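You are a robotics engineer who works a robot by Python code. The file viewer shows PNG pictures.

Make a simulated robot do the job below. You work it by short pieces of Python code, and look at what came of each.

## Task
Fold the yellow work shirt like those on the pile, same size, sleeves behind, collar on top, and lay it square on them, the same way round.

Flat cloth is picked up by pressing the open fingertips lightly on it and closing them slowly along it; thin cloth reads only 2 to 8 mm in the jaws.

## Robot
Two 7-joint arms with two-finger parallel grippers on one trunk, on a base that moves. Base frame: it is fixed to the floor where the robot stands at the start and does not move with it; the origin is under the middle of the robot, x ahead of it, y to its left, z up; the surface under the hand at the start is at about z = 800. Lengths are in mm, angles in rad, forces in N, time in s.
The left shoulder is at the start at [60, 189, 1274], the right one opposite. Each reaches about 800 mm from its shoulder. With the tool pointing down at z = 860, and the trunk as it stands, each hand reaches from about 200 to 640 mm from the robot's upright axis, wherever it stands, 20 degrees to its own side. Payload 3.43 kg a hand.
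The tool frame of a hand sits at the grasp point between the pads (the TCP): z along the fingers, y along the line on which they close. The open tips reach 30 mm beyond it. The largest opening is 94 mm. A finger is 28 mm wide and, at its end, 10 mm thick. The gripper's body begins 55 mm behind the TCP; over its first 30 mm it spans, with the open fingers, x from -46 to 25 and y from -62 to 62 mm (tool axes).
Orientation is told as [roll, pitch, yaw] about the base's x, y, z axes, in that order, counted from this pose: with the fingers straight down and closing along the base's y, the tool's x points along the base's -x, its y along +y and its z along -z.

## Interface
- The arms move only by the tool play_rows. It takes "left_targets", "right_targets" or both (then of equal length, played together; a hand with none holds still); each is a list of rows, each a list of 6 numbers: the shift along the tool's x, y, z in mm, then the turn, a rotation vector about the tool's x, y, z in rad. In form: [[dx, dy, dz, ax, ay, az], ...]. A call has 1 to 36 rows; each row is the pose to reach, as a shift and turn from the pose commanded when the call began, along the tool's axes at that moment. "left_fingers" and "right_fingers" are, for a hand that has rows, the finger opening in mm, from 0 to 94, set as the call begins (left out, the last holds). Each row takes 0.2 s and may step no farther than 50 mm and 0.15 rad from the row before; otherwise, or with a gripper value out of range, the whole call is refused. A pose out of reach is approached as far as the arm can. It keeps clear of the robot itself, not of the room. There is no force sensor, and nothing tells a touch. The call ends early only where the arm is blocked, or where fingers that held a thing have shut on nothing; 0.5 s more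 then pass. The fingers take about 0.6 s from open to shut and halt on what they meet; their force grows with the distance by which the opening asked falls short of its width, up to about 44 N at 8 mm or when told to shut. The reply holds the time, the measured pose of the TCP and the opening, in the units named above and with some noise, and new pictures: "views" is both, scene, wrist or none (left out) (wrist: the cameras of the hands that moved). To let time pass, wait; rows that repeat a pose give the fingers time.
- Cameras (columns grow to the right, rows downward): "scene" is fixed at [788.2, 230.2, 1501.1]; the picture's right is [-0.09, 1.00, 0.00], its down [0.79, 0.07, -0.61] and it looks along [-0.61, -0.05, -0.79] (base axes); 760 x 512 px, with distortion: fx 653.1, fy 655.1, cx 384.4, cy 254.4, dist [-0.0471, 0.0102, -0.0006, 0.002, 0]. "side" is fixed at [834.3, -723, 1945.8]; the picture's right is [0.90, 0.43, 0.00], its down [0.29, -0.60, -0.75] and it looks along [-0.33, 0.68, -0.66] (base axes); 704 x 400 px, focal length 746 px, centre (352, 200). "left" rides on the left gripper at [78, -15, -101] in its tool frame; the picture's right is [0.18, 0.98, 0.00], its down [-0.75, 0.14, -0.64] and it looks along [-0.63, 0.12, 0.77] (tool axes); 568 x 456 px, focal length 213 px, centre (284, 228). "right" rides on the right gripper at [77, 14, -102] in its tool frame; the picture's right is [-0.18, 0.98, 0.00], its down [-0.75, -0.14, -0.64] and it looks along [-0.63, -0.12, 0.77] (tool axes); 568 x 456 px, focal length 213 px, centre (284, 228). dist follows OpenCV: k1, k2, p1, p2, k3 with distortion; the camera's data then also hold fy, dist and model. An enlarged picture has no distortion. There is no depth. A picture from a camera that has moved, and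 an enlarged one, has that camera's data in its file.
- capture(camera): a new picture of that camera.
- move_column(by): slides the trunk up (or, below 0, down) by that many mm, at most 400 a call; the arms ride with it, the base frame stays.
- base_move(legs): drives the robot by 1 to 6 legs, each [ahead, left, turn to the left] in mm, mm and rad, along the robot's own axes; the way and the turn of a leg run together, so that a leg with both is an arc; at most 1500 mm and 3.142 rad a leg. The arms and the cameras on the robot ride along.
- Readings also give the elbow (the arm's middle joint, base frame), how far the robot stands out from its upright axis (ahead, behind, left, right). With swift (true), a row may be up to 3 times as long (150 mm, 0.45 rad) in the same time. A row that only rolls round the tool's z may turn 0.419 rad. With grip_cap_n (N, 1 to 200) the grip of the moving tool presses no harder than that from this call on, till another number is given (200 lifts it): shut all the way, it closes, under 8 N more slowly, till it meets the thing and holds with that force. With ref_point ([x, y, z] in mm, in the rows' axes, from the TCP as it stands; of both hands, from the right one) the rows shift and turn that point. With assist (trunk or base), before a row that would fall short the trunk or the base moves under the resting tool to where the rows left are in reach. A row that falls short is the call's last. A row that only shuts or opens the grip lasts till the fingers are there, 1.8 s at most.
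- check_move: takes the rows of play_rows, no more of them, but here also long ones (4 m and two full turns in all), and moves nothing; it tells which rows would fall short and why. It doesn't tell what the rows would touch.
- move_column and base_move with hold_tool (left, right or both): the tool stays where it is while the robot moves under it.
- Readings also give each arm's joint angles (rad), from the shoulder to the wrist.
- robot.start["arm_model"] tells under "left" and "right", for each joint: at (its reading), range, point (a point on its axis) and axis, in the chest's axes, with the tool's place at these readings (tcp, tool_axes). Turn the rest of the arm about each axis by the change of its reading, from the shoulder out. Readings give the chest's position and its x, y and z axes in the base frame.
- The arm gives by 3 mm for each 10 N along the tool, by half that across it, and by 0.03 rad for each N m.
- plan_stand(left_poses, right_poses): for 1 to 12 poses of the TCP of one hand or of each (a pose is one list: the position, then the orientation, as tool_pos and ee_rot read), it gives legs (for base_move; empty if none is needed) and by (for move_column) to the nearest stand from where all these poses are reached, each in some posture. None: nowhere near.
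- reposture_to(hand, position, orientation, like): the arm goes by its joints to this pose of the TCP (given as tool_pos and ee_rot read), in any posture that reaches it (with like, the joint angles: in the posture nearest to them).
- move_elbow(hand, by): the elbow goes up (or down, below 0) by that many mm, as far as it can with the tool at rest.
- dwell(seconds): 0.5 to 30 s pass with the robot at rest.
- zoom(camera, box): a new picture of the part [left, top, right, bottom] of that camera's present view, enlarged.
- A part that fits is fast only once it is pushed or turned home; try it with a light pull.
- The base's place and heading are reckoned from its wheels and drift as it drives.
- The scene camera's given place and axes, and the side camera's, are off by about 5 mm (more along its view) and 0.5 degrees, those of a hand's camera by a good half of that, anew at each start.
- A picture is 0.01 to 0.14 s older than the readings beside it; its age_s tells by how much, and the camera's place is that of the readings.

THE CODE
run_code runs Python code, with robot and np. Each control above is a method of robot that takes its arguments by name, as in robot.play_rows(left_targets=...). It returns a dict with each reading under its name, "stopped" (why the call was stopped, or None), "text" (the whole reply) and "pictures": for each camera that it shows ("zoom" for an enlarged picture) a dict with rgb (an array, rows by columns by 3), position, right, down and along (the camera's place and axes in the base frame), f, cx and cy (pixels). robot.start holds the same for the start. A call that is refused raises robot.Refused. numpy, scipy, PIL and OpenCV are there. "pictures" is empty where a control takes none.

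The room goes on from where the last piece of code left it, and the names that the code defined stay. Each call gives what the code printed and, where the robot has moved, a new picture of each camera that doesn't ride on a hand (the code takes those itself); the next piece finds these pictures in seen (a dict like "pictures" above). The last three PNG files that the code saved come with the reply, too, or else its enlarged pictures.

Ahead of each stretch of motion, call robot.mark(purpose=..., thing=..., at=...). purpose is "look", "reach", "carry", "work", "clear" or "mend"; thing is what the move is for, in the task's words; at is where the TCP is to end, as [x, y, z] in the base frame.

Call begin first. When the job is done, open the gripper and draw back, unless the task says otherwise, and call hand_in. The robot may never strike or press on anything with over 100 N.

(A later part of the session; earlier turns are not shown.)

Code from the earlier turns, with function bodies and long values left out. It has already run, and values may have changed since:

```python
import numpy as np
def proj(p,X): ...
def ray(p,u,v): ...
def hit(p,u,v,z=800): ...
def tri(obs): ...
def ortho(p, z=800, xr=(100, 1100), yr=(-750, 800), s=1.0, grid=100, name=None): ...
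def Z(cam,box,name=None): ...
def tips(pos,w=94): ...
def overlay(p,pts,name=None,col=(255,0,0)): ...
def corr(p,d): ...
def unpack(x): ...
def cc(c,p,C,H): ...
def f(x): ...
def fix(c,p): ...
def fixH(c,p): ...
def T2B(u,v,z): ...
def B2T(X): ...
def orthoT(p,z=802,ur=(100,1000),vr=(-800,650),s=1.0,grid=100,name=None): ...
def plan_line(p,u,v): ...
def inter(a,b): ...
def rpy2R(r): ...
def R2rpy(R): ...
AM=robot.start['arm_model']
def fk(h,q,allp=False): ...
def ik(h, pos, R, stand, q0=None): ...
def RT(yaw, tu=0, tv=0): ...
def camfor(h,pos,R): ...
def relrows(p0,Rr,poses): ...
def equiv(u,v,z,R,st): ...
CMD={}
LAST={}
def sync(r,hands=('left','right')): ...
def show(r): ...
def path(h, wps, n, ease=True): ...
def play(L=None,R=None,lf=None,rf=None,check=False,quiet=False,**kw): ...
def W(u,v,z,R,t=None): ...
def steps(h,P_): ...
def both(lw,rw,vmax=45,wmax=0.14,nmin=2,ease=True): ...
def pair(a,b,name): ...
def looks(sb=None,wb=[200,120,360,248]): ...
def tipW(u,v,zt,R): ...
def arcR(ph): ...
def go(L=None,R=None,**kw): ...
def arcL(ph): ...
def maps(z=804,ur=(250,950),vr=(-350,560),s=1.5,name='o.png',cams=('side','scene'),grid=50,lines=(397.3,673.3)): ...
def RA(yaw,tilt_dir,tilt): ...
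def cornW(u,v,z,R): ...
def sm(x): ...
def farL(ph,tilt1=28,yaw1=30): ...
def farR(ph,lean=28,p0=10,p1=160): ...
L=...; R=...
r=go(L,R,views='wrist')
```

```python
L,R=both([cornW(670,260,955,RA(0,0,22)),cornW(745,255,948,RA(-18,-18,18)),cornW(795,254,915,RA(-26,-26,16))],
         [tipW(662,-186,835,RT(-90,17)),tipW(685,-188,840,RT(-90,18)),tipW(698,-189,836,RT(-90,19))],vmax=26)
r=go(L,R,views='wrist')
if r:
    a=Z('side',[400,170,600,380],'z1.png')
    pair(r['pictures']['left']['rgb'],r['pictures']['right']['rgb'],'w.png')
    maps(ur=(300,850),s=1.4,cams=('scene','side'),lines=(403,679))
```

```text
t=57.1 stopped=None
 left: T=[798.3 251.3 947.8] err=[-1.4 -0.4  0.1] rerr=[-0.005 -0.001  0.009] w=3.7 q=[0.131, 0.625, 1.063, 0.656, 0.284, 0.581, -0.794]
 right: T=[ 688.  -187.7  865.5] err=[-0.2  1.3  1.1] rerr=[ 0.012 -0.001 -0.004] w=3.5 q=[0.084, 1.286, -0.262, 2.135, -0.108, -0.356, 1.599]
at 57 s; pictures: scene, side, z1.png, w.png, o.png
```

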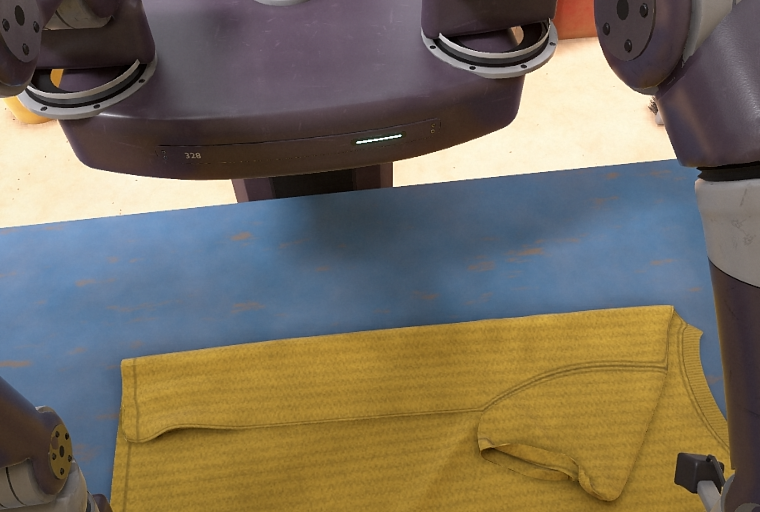

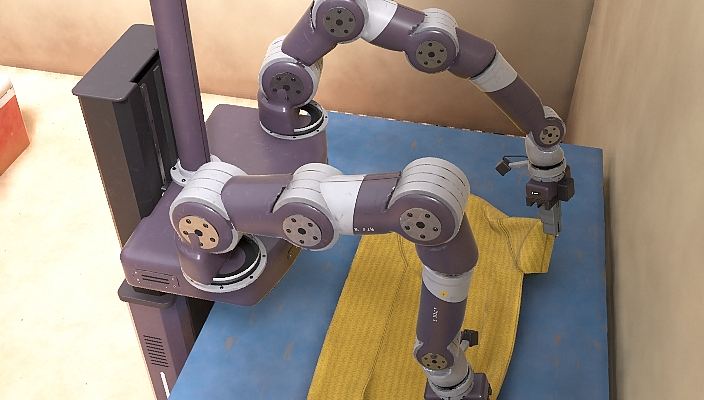

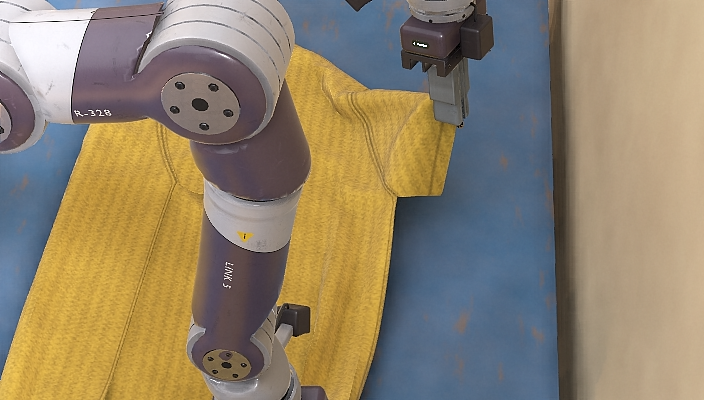

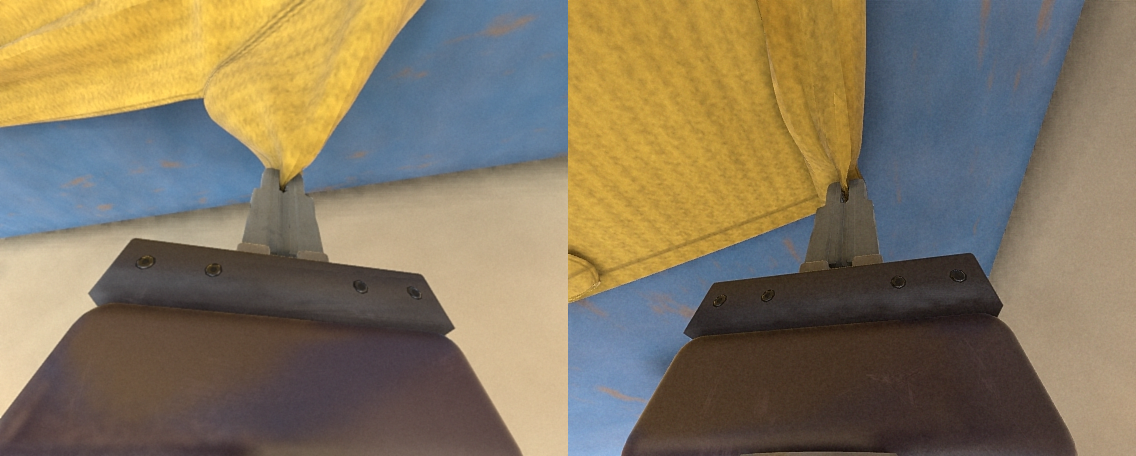

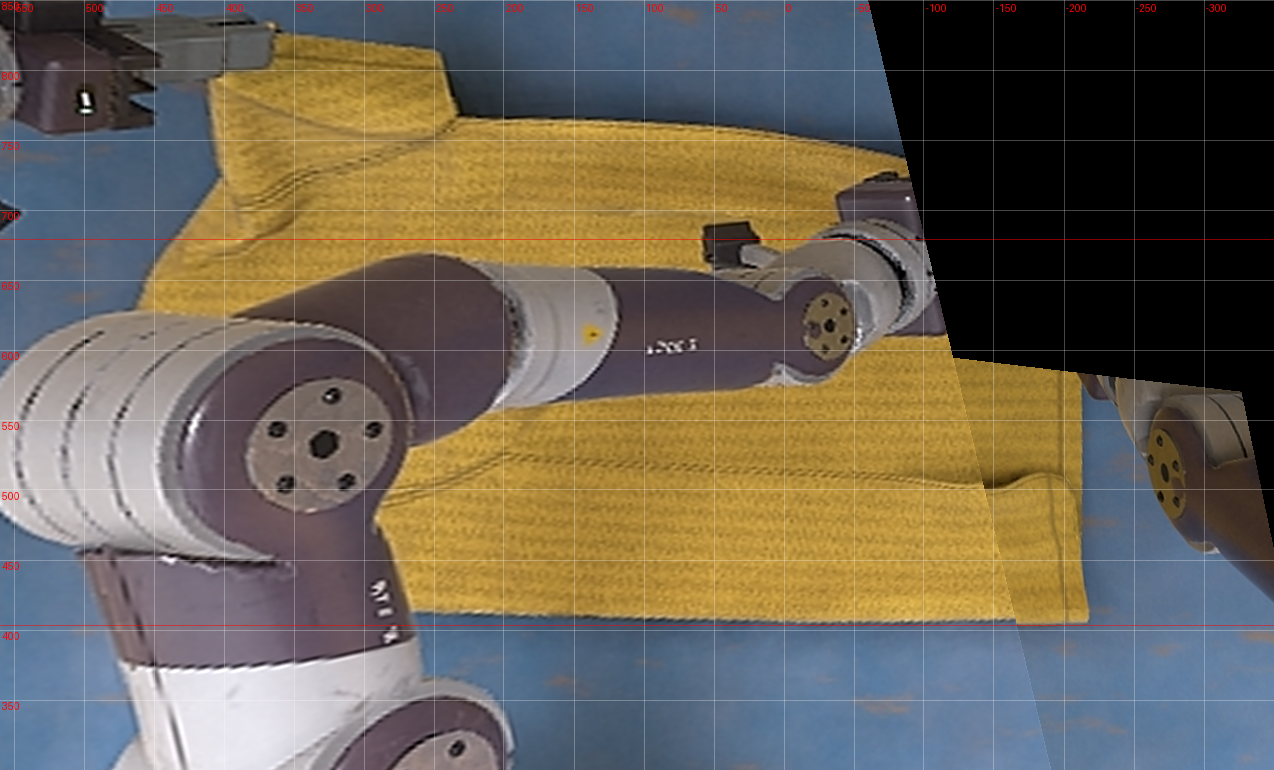

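```python
def fwdpaths(y1=12,t1=70,rl=19):
    return both([cornW(745,260,945,RA(-12,-12,35)),cornW(680,267,940,RA(0,0,52)),cornW(625,271,915,RA(y1*.7,y1*.7,t1-5)),cornW(590,272,892,RA(y1,y1,t1))],
         [tipW(685,-186,840,RT(-90,rl)),tipW(662,-183,836,RT(-90,rl)),tipW(645,-181,827,RT(-90,rl+2)),tipW(636,-180,820,RT(-90,rl+4))],vmax=22,wmax=0.1)
for y1,t1 in [(12,70),(0,70),(25,70),(12,60),(-10,70)]:
    L,R=fwdpaths(y1,t1); print(y1,t1,len(L),end=' '); play(L,R,check=True)
for st in [(225,28,0,1236),(125,28,0,1236)]:
    for y1 in (0,12,25):
        p,R_=cornW(590,272,892,RA(y1,y1,70)); q,er=ik('left',p,R_,st,q0=[0.1,0.3,1.2,1.6,0,-1,0]); P_,Rt,pts=fk('left',q,True); print(st,y1,q.round(2),round(er,1),'wrist',pts[5].round(0),'elbow',pts[3].round(0))
```

```text
12 70 16 left hand would fall short: row 10, 11, 12, 13, 14, 15, 16 (row 10: joint 3, 7 at its end (1 is at the shoulder); short by 21.0 mm and 0.105 rad; the last pose is in reach with the trunk moved by 50.0 mm; with assist the robot looks for a place from which the rows are in reach)
0 70 15 left hand would fall short: row 9, 10, 11, 12, 13, 14, 15 (row 9: joint 3, 7 at its end (1 is at the shoulder); short by 11.0 mm and 0.052 rad; another posture of the arm reaches the last pose; with assist the robot looks for a place from which the rows are in reach)
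25 70 17 left hand would fall short: row 10, 11, 12, 13, 14, 15, 16, 17 (row 10: joint 3, 7 at its end (1 is at the shoulder); short by 19.0 mm and 0.105 rad; the last pose is in reach with the trunk moved by 50.0 mm; with assist the robot looks for a place from which the rows are in reach)
12 60 17 left hand would fall short: row 11, 12, 13, 14, 15, 16, 17 (row 11: joint 3, 7 at its end (1 is at the shoulder); short by 20.0 mm and 0.07 rad; the last pose is in reach with the trunk moved by 50.0 mm; with assist the robot looks for a place from which the rows are in reach)
-10 70 15 left hand would fall short: row 9, 10, 11, 12, 13, 14, 15 (row 9: joint 3, 7 at its end (1 is at the shoulder); short by 12.0 mm and 0.052 rad; another posture of the arm reaches the last pose; with assist the robot looks for a place from which the rows are in reach)
(225, 28, 0, 1236) 0 [ 0.56  0.61  1.61  1.38 -0.52 -1.62 -0.24] 0.0 wrist [ 149.  244. -251.] elbow [225. 291.   7.]
(225, 28, 0, 1236) 12 [ 0.12  0.62  1.63  1.39  0.09 -1.72  0.04] 0.0 wrist [ 154.  199. -251.] elbow [252. 211.   4.]
(225, 28, 0, 1236) 25 [-0.31  0.62  1.58  1.39  0.69 -1.56  0.3 ] 0.0 wrist [ 169.  153. -251.] elbow [250. 127.   9.]
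(125, 28, 0, 1236) 0 [ 0.29  0.67  1.38  1.31 -0.27 -1.43 -0.06] 0.0 wrist [ 249.  244. -251.] elbow [274. 251.  21.]
(125, 28, 0, 1236) 12 [ 0.06  0.67  1.39  1.32  0.14 -1.45  0.04] 0.0 wrist [ 254.  199. -251.] elbow [281. 200.  21.]
(125, 28, 0, 1236) 25 [-0.16  0.7   1.32  1.31  0.57 -1.38  0.11] 0.0 wrist [ 269.  153. -251.] elbow [286. 150.  22.]
at 57 s; pictures: scene, side
```

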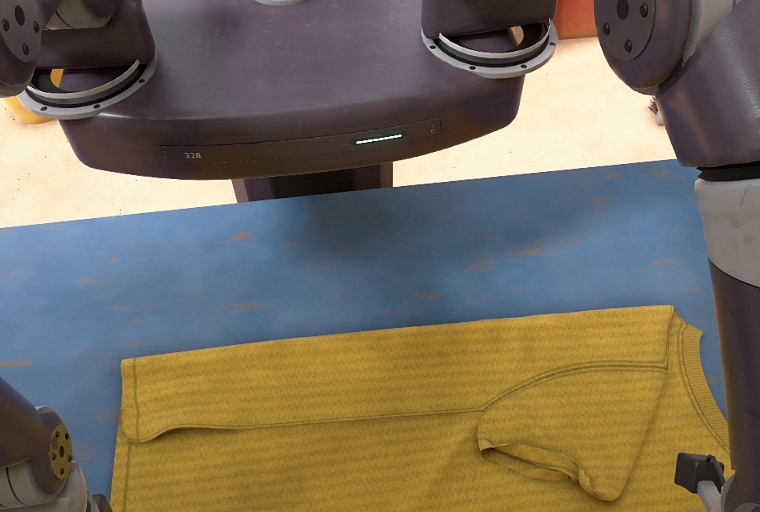

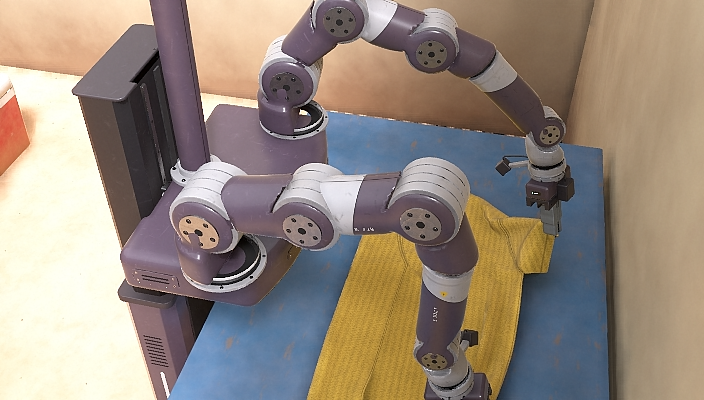

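```python
def shoulder(h,r=None):
    r=r or LAST['r']; c=np.array(r['chest position']); A=np.array(r['chest axes'])
    return B2T(c+np.array(AM[h]['point'][1])@A)
print(shoulder('left'),shoulder('right'),LAST['r']['chest position'])
def inplane(u,v,yaw,tilt,du=0):
    s=shoulder('left'); az=np.degrees(np.arctan2(v-s[1],u-s[0]+du)); return RA(yaw,az,tilt)
def cW(u,v,z,yaw,tilt,du=0,sh=0): return cornW(u+sh,v,z,inplane(u,v,yaw,tilt,du))
# piece 1 here, then (emulated) base back 55 and piece 2
L1,R1=both([cW(785,258,932,-8,42)],[tipW(698,-186,830,RT(-90,22))],vmax=22,wmax=0.1)
save=dict(CMD); CMD['left']=L1[-1];CMD['right']=R1[-1]
L2,R2=both([cW(675,266,932,4,55,55,55),cW(625,271,914,10,65,55,55),cW(590,272,892,14,70,55,55)],[tipW(641+55,-183,827,RT(-90,23)),tipW(636+55,-180,820,RT(-90,25))],vmax=20,wmax=0.1)
CMD.update(save)
print(len(L1),len(L2)); play(L1+L2,R1+R2,check=True)
```

```text
[ 285.99647952  215.00873555 1234.27673   ] [ 285.5518001  -162.58745556 1233.87673   ] [215.3, 77.3, 1233.7]
8 11
left hand would fall short: row 7, 8, 9, 10, 11, 12, 13, 14, 15, 16, 17, 18, 19 (row 7: joint 3 at its end (1 is at the shoulder); short by 3.0 mm and 0.052 rad; another posture of the arm reaches the last pose; with assist the robot looks for a place from which the rows are in reach)
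at 57 s; pictures: scene, side
```

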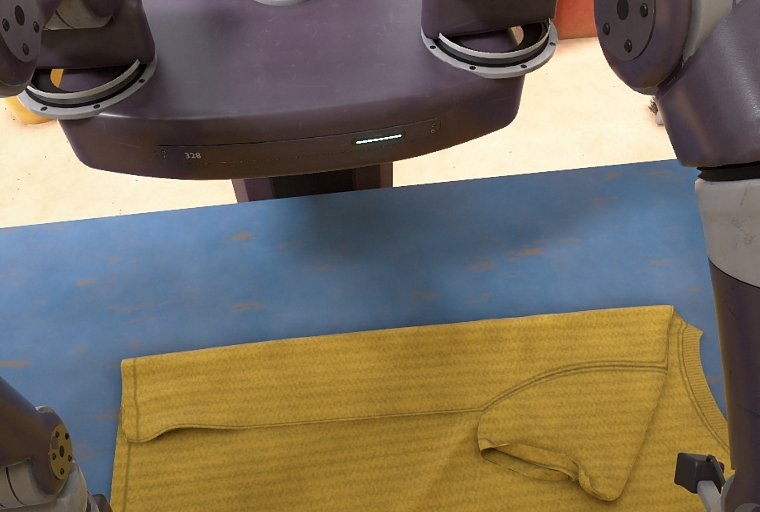

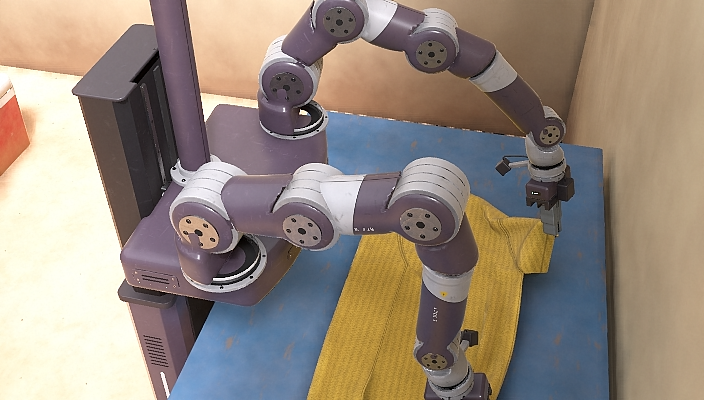

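```python
def chk(L,R):
    a={}
    if L: a['left_targets']=relrows(*CMD['left'],L)
    if R: a['right_targets']=relrows(*CMD['right'],R)
    return robot.check_move(**a)['text']
def plan2(t0,t1,daz=0):
    def cW2(u,v,z,yaw,tilt,du=0,sh=0):
        s=shoulder('left'); az=np.degrees(np.arctan2(v-s[1],u-s[0]+du))+daz
        return cornW(u+sh,v,z,RA(yaw,az,tilt))
    L1,R1=both([cW2(792,256,922,-16,t0),cW2(785,258,932,-6,t1)],[tipW(698,-186,830,RT(-90,22))],vmax=22,wmax=0.1)
    save=dict(CMD); CMD['left']=L1[-1];CMD['right']=R1[-1]
    L2,R2=both([cW2(675,266,932,4,56,55,55),cW2(625,271,914,10,65,55,55),cW2(590,272,892,14,70,55,55)],[tipW(641+55,-183,827,RT(-90,23)),tipW(636+55,-180,820,RT(-90,25))],vmax=20,wmax=0.1)
    CMD.update(save); return L1,R1,L2,R2
for a_ in [(17,45,0),(20,45,0),(17,45,2),(17,45,-2),(17,30,0)]:
    L1,R1,L2,R2=plan2(*a_); print(a_,len(L1),len(L2),chk(L1+L2,R1+R2)[:230])
```

```text
(17, 45, 0) 10 11 every row is in reach
(20, 45, 0) 9 11 every row is in reach
(17, 45, 2) 10 11 left hand would fall short: row 11, 12, 13, 14, 15, 16, 17, 18, 19, 20, 21 (row 11: joint 3, 5 at its end (1 is at the shoulder); short by 8.0 mm and 0.035 rad; another posture of the arm reaches the last pose; with assist the rob
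(17, 45, -2) 9 11 left hand would fall short: row 8, 9, 10, 11, 12, 13, 14, 15, 16, 17, 18, 19, 20 (row 8: joint 3 at its end (1 is at the shoulder); short by 5.0 mm and 0.087 rad; another posture of the arm reaches the last pose; with assist the r
(17, 30, 0) 6 13 every row is in reach
at 57 s; pictures: scene, side
```

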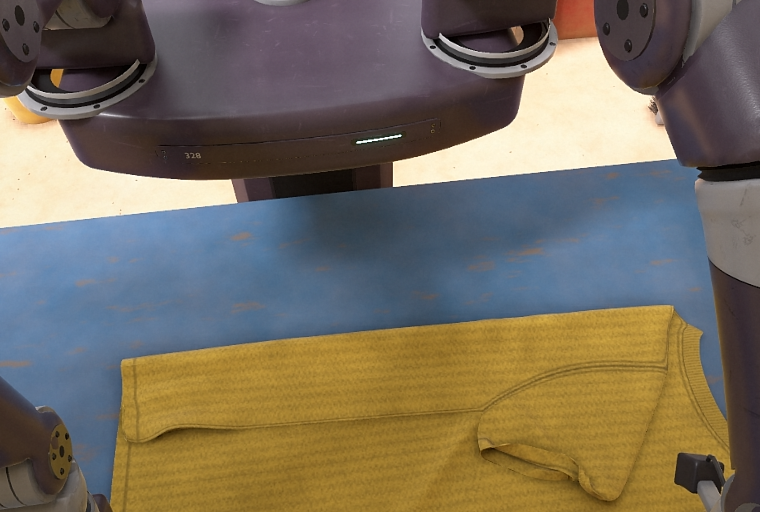

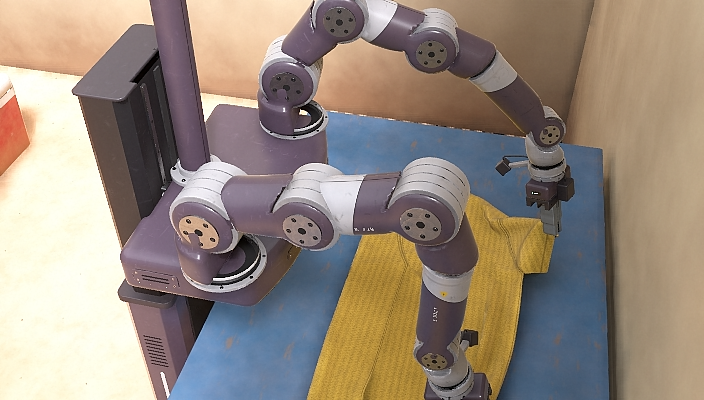

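```python
robot.mark(purpose='work',thing='yellow work shirt, fold the far side in',at=[float(x) for x in T2B(570,268,915)])
L1,R1,L2,R2=plan2(17,30,0)
r=go(L1,R1)
if r:
    r=robot.base_move(legs=[[-55,0,0]]); sync(r); show(r); print(r['robot x, y, heading'])
    a=Z('side',[400,170,600,380],'z1.png')
    maps(ur=(300,850),s=1.4,cams=('scene','side'),lines=(403,679))
```

```text
t=59.0 stopped=None
 left: T=[781.6 254.  964.6] err=[-0.6 -1.1 -0.3] rerr=[-0.002 -0.003  0.002] w=3.7 q=[0.073, 0.316, 1.312, 0.885, -0.063, 0.099, -0.112]
 right: T=[ 686.9 -185.   858.6] err=[0.1 1.  0.8] rerr=[ 0.012 -0.    -0.004] w=3.5 q=[0.079, 1.307, -0.241, 2.149, -0.089, -0.463, 1.585]
t=60.6 stopped=None
 left: T=[727.8 252.7 965.3] err=[0. 0. 0.] rerr=[0. 0. 0.] w=3.7 q=[0.073, 0.316, 1.311, 0.883, -0.063, 0.105, -0.112]
 right: T=[ 632.8 -185.5  859.2] err=[0. 0. 0.] rerr=[0. 0. 0.] w=3.5 q=[0.079, 1.307, -0.241, 2.145, -0.089, -0.459, 1.585]
[159.6, 64.7, 0.22]
at 61 s; pictures: scene, side, z1.png, o.png
```

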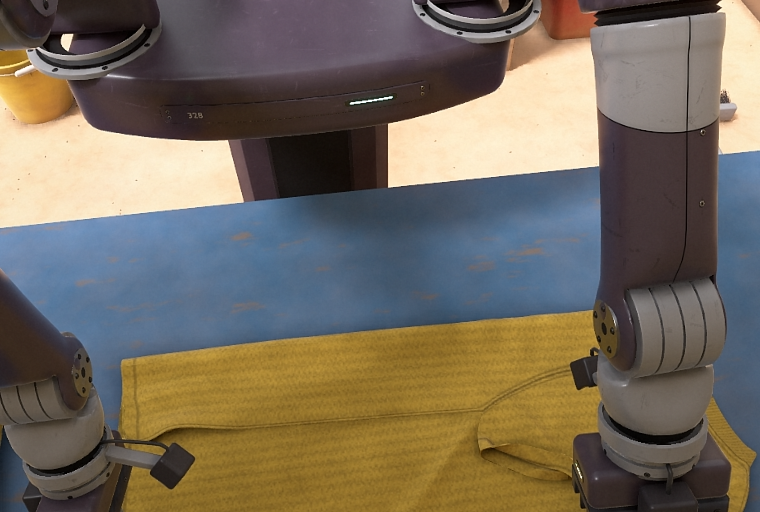

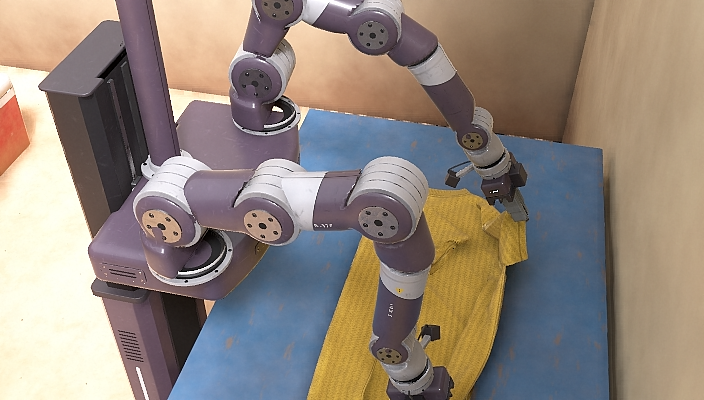

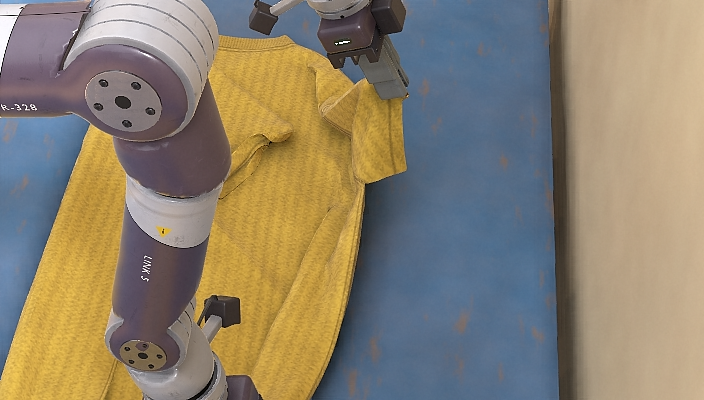

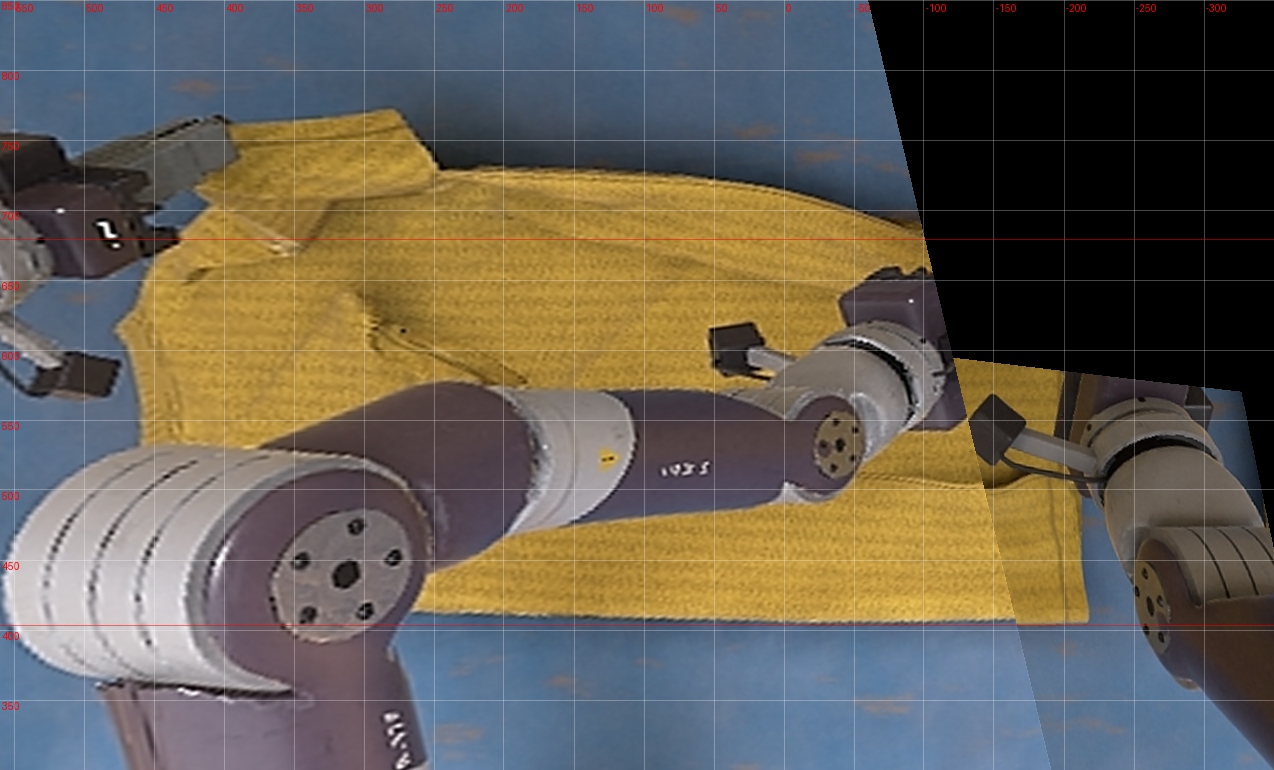

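```python
print(shoulder('left'))
L,R=both([cW(700,272,920,0,50),cW(655,278,905,8,62),cW(620,278,894,12,68)],[tipW(641,-180,827,RT(-90,23)),tipW(637,-177,821,RT(-90,25))],vmax=18,wmax=0.1)
r=go(L,R,views='wrist')
if r:
    a=Z('side',[380,160,560,380],'z1.png')
    pair(r['pictures']['left']['rgb'],r['pictures']['right']['rgb'],'w.png')
    maps(ur=(300,850),s=1.4,cams=('scene','side'),lines=(403,679))
```

```text
[ 231.82390056  214.7860963  1234.50608   ]
t=63.6 stopped=None
 left: T=[597.6 274.9 918.9] err=[-0.  -0.1  0.7] rerr=[ 0.004 -0.001  0.001] w=3.7 q=[0.157, 0.459, 1.627, 1.229, 0.01, -1.365, 0.047]
 right: T=[ 624.6 -177.2  848.3] err=[ 0.2 -0.2  0.1] rerr=[-0.003  0.001 -0.004] w=3.5 q=[0.045, 1.339, -0.213, 2.164, -0.03, -0.585, 1.553]
at 64 s; pictures: scene, side, z1.png, w.png, o.png
```

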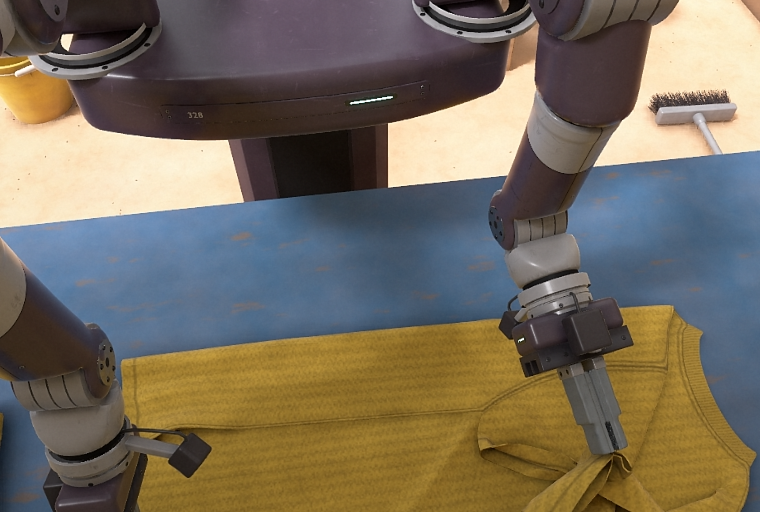

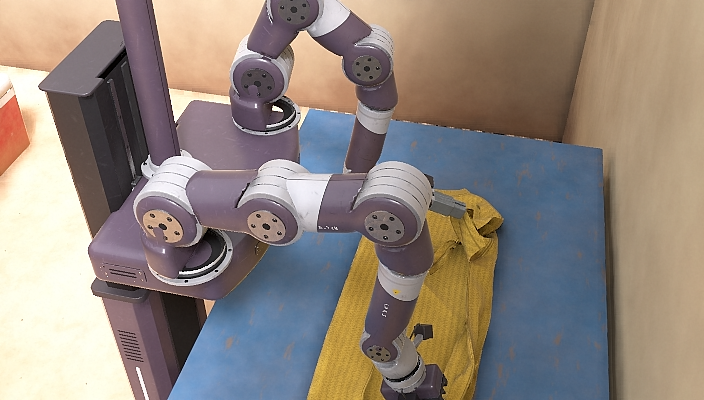

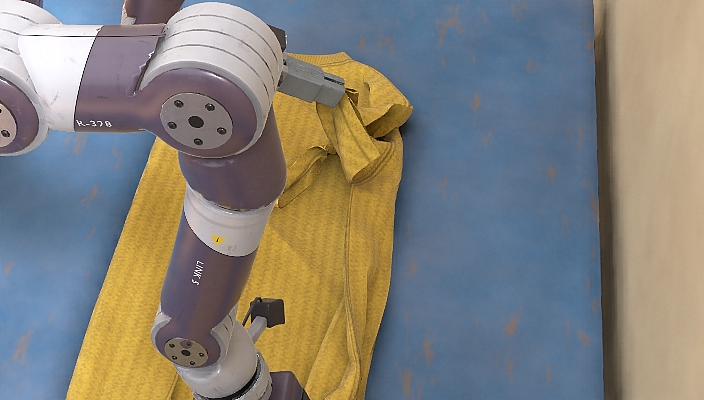

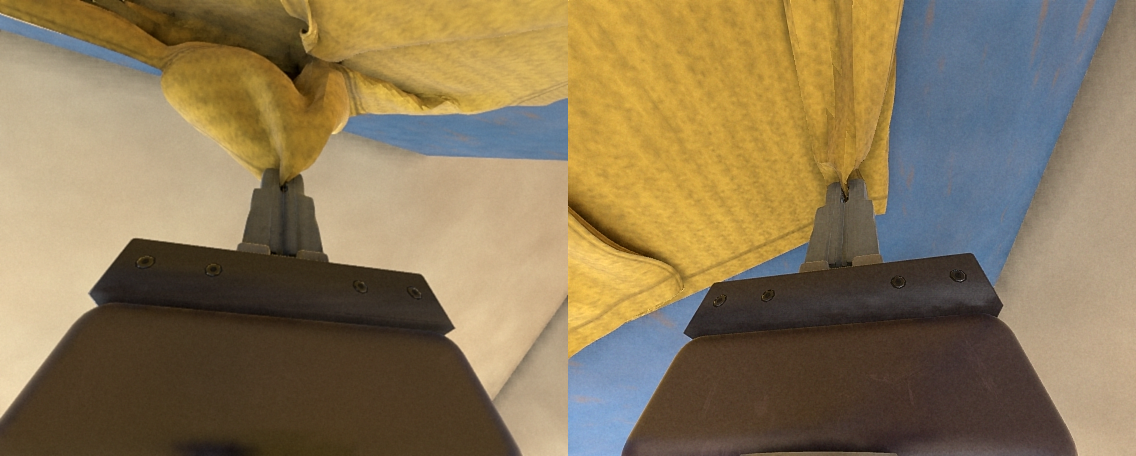

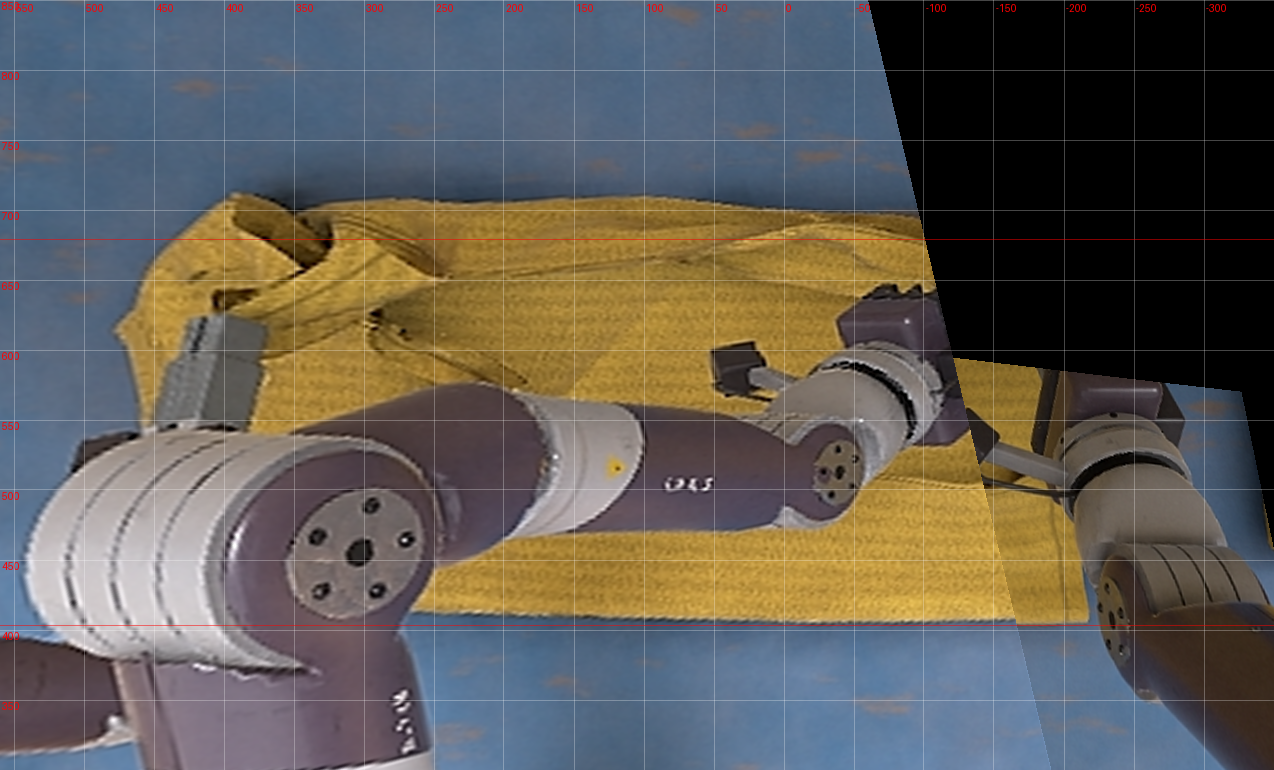

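```python
L,R=both([cW(578,275,890,15,68)],[tipW(633,-177,820,RT(-90,26))],vmax=14,wmax=0.1)
r=go(L,R,views='wrist')
if r:
    a=Z('side',[380,160,560,380],'z1.png')
    b=Z('scene',[470,370,760,512],'z2.png')
    maps(ur=(300,850),s=1.4,cams=('scene','side'),lines=(403,679))
```

```text
t=65.4 stopped=None
 left: T=[556.4 272.5 914.5] err=[0.9 0.1 0.3] rerr=[ 0.003  0.002 -0.003] w=3.7 q=[0.173, 0.592, 1.511, 1.424, 0.002, -1.573, 0.087]
 right: T=[ 620.4 -177.1  847.5] err=[ 0.5 -0.1  0.5] rerr=[-0.002  0.001 -0.004] w=3.5 q=[0.049, 1.342, -0.201, 2.178, -0.033, -0.632, 1.553]
at 66 s; pictures: scene, side, z1.png, z2.png, o.png
```

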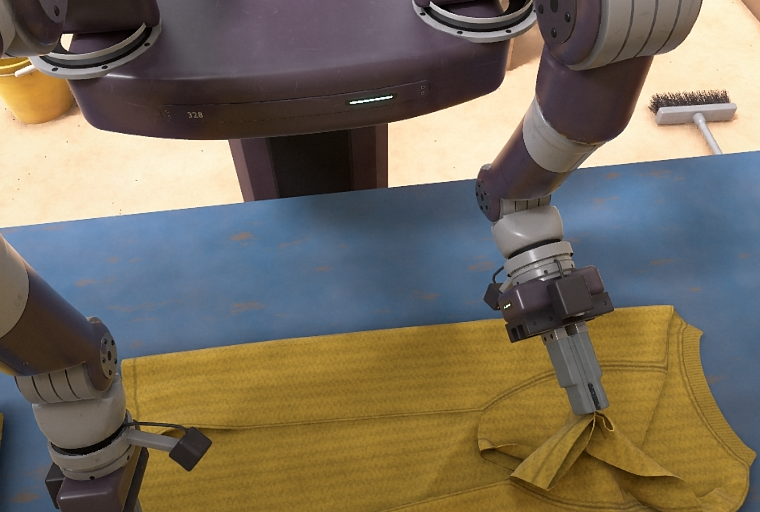

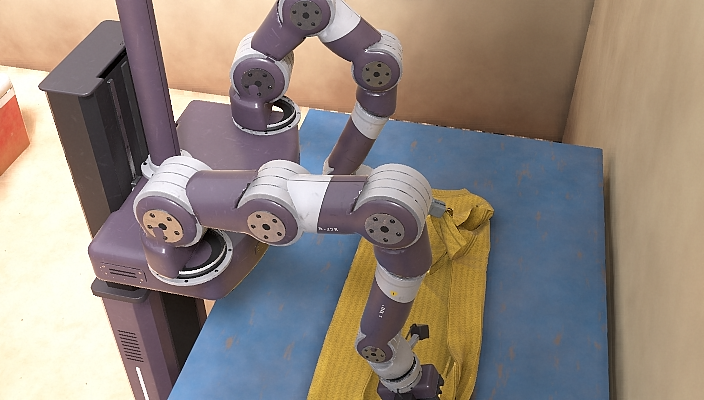

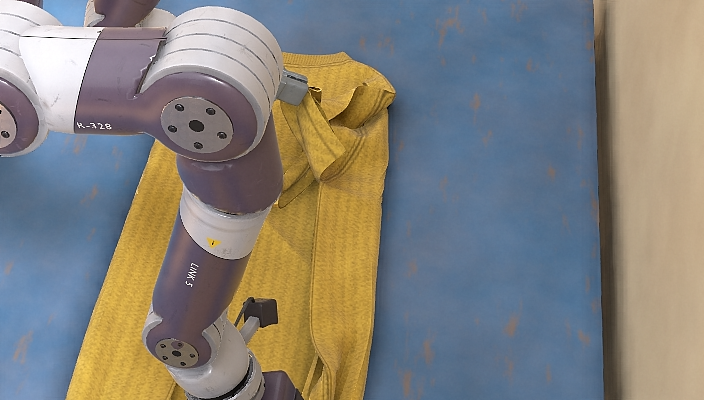

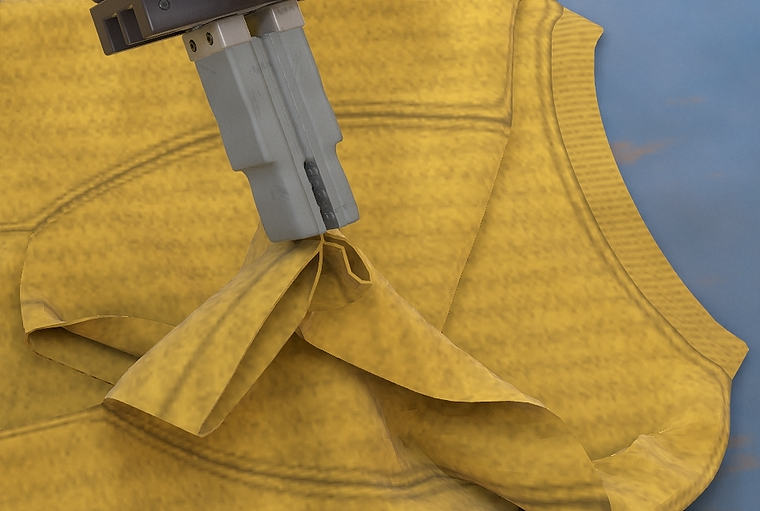

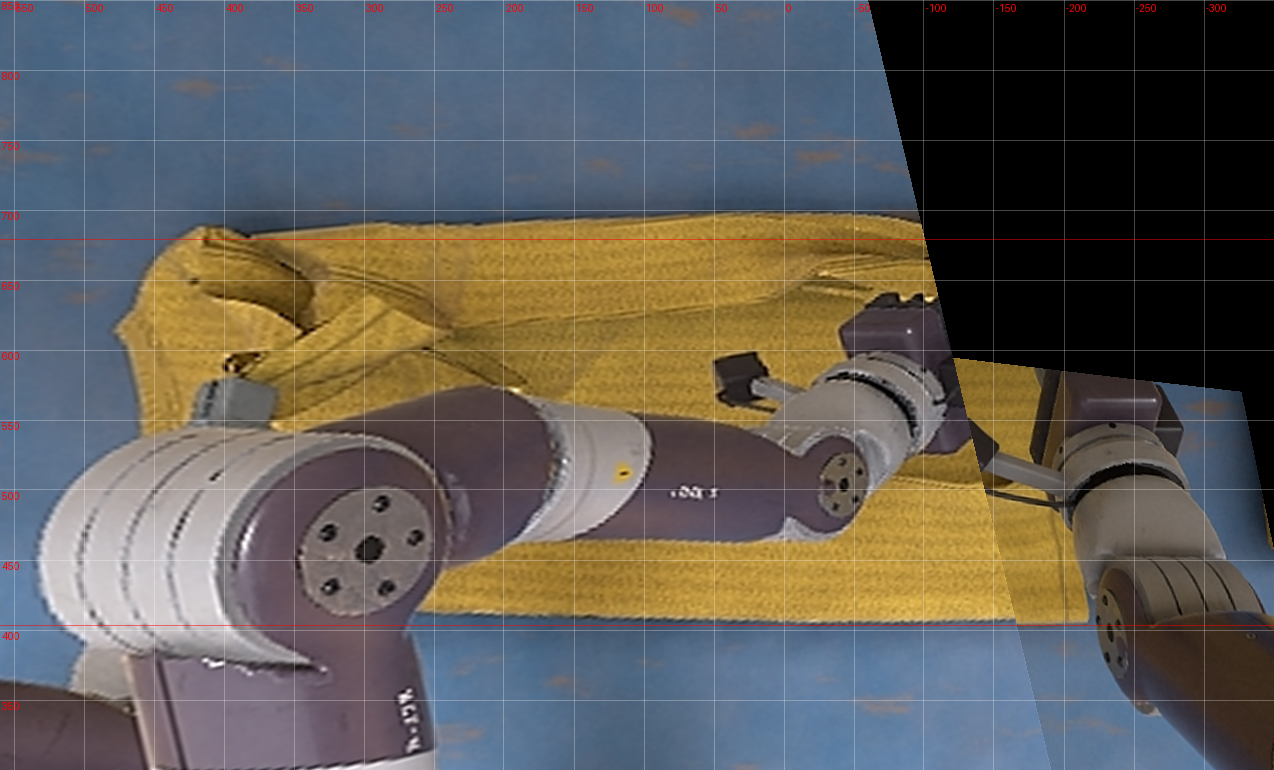

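```python
L,R=both([cW(559,270,887,18,68)],[tipW(628,-191,820,RT(-90,26))],vmax=9,wmax=0.1)
r=go(L,R,views='wrist')
if r:
    a=Z('side',[380,160,560,380],'z1.png')
    pair(r['pictures']['left']['rgb'],r['pictures']['right']['rgb'],'w.png')
    maps(ur=(300,850),s=1.4,cams=('scene','side'),lines=(403,679))
    rr=fix('right',r['pictures']['right'])
```

```text
t=66.9 stopped=None
 left: T=[536.6 267.6 911.8] err=[ 0.3 -0.7  0.7] rerr=[ 0.002 -0.     0.003] w=3.7 q=[0.166, 0.667, 1.485, 1.466, 0.007, -1.669, 0.15]
 right: T=[ 615.2 -191.4  846.8] err=[ 0.3 -0.4 -0.2] rerr=[-0.001  0.003 -0.004] w=3.5 q=[0.098, 1.347, -0.194, 2.183, -0.07, -0.648, 1.538]
at 67 s; pictures: scene, side, z1.png, w.png, o.png
```

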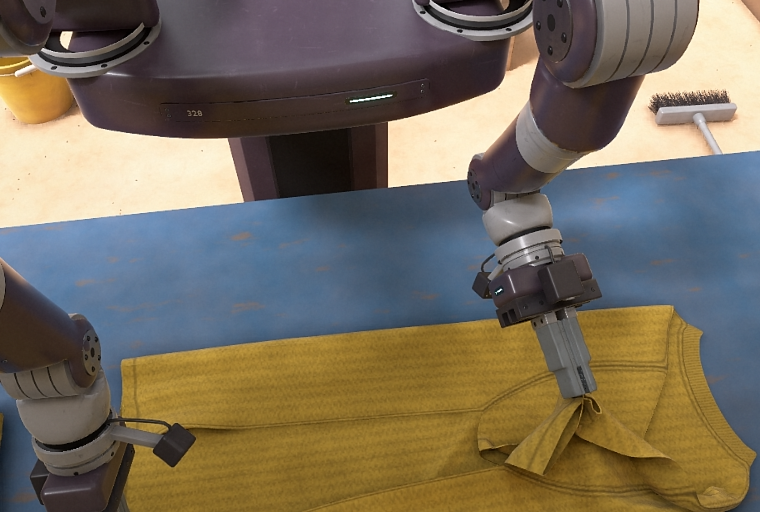

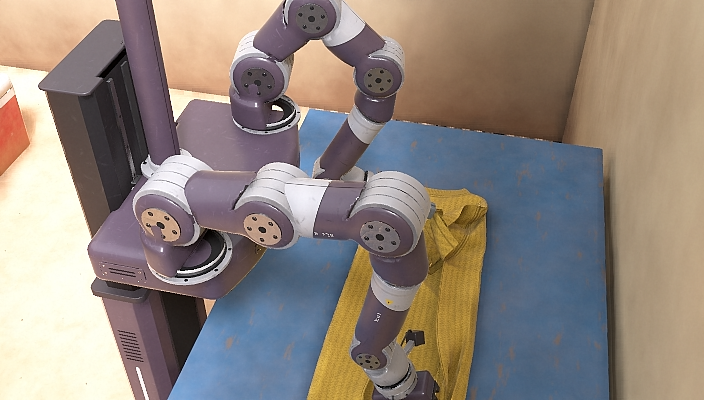

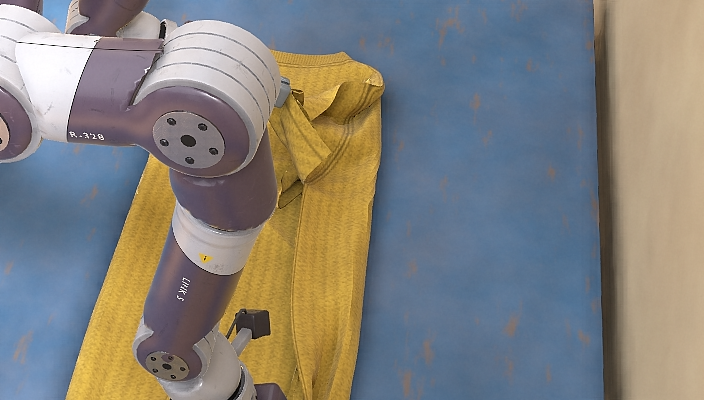

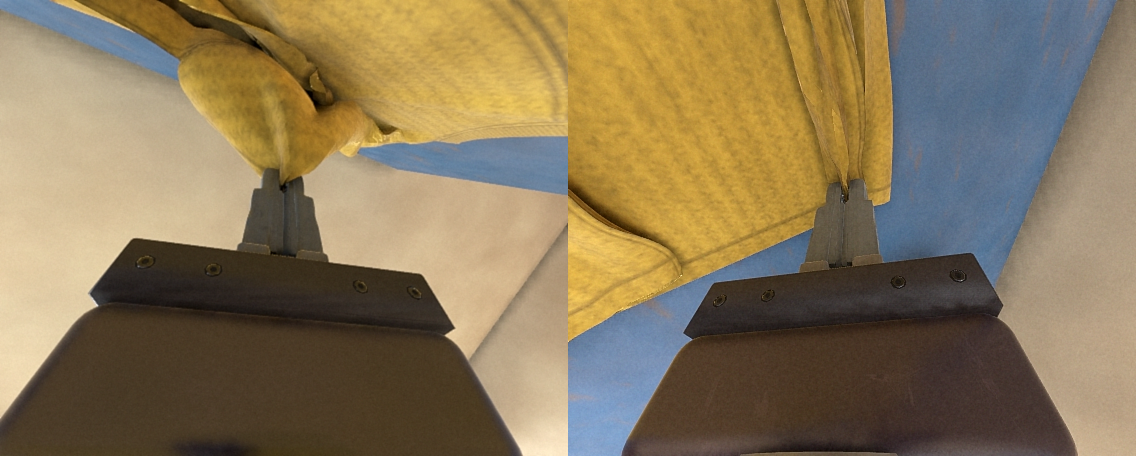

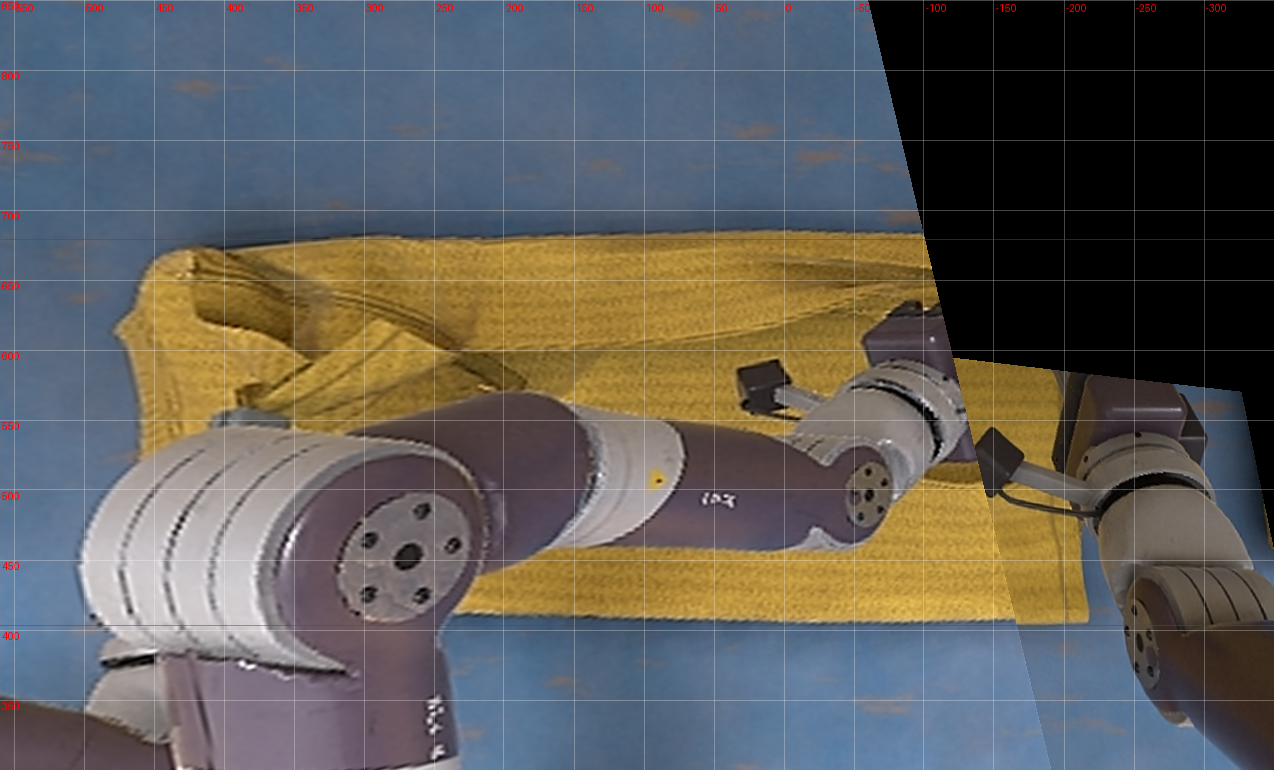

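```python
robot.mark(purpose='work',thing='yellow work shirt, let go and stroke the far flap flat',at=[float(x) for x in T2B(560,-191,850)])
L=path('left',[cW(545,268,888,18,66)],3);R=path('right',[tipW(624,-191,819,RT(-90,16))],3)
r=go(L,R,lf=70,rf=44,views='wrist')
if r:
    a=Z('side',[380,160,560,380],'z1.png')
    b=Z('scene',[440,350,760,512],'z2.png')
    pair(r['pictures']['left']['rgb'],r['pictures']['right']['rgb'],'w.png')
```

```text
t=69.1 stopped=None
 left: T=[523.8 266.3 913. ] err=[ 0.6 -0.1  0.1] rerr=[-0.002 -0.002 -0.   ] w=70.0 q=[0.178, 0.904, 1.147, 1.766, -0.009, -1.831, 0.143]
 right: T=[ 616.1 -191.4  847.8] err=[ 0.4 -0.4 -0. ] rerr=[-0.     0.    -0.004] w=43.6 q=[0.087, 1.319, -0.232, 2.114, -0.072, -0.34, 1.555]
at 69 s; pictures: scene, side, z1.png, z2.png, w.png
```

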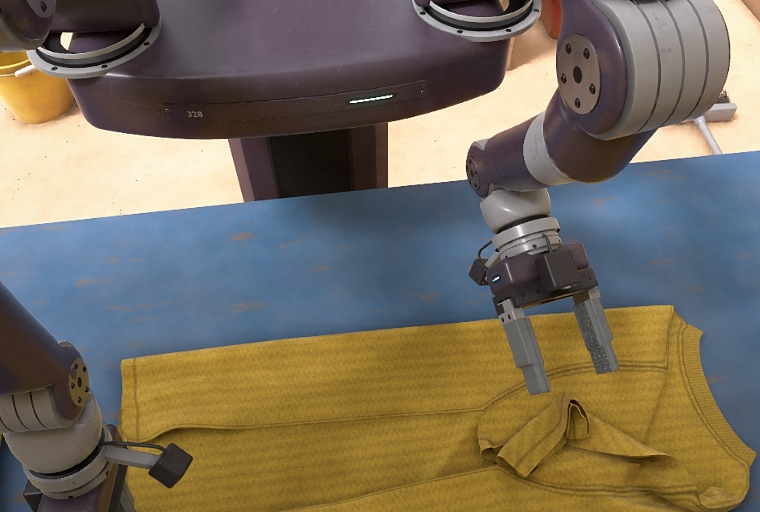

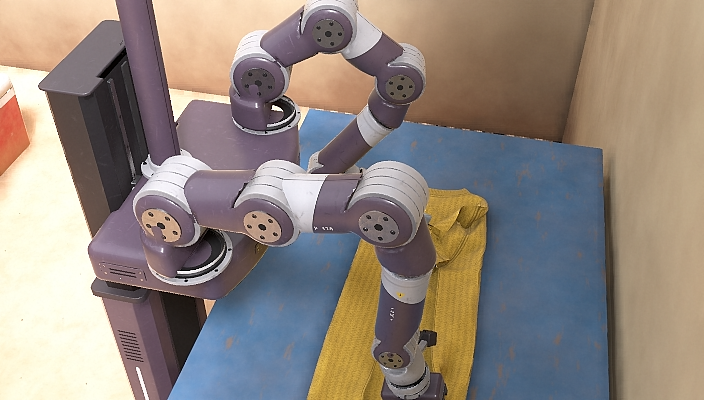

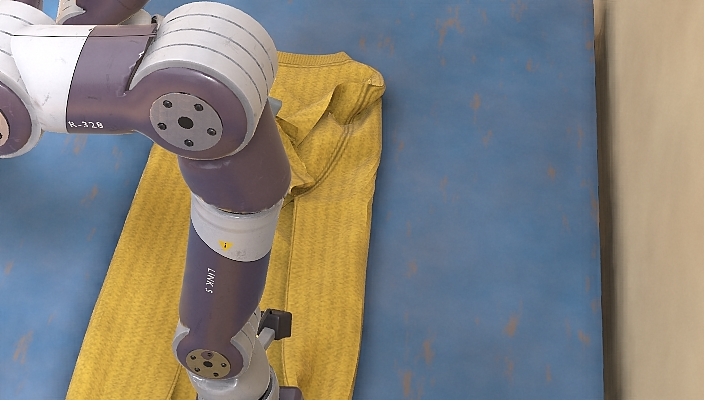

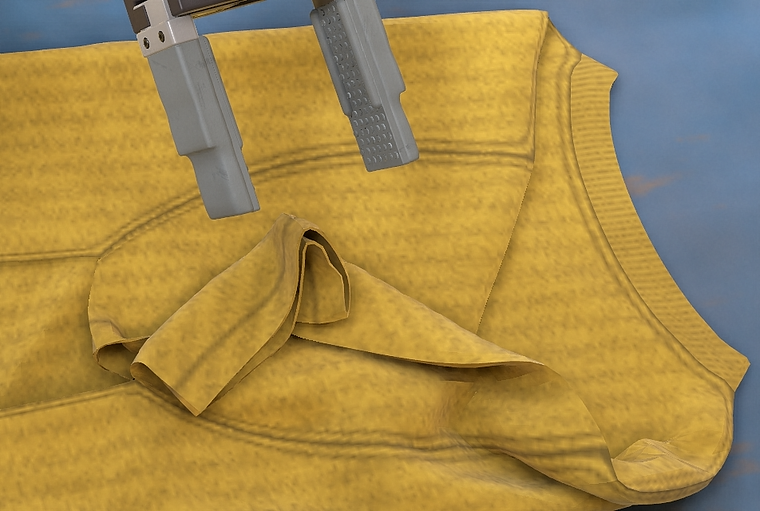

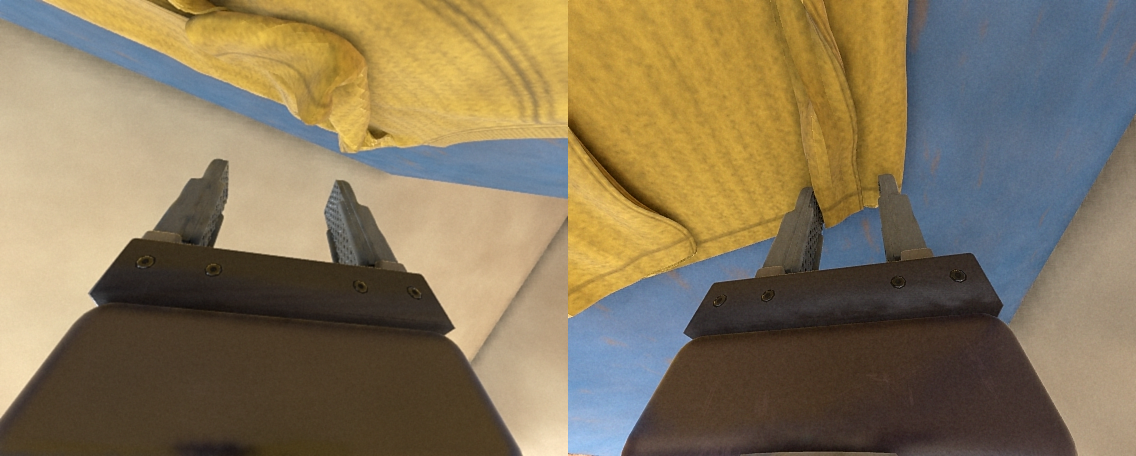

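```python
def tW(u,v,z,yaw,tilt): return tipW(u,v,z,inplane(u,v,yaw,tilt))
L,R=both([tW(590,268,905,20,40),tW(640,270,900,25,8)],
         [tipW(607,-191,813,RT(-90,4)),tipW(562,-191,812,RT(-90,2)),tipW(535,-185,880,RT(-90,6))],vmax=18,wmax=0.11)
r=go(L,R,views='wrist')
if r:
    a=Z('side',[380,160,560,380],'z1.png')
    b=Z('scene',[440,350,760,512],'z2.png')
    pair(r['pictures']['left']['rgb'],r['pictures']['right']['rgb'],'w.png')
```

```text
t=73.0 stopped=None
 left: T=[636.2 269.  929.8] err=[ 0.4 -0.4  0.1] rerr=[0.001 0.001 0.003] w=70.0 q=[0.133, 0.899, 0.11, 1.881, -0.014, 0.11, 0.321]
 right: T=[ 531.  -185.5  909.4] err=[-0.9 -0.5 -0.4] rerr=[-0.006  0.003 -0.002] w=43.6 q=[0.08, 1.03, -0.133, 2.382, -0.016, -0.241, 1.506]
at 73 s; pictures: scene, side, z1.png, z2.png, w.png
```

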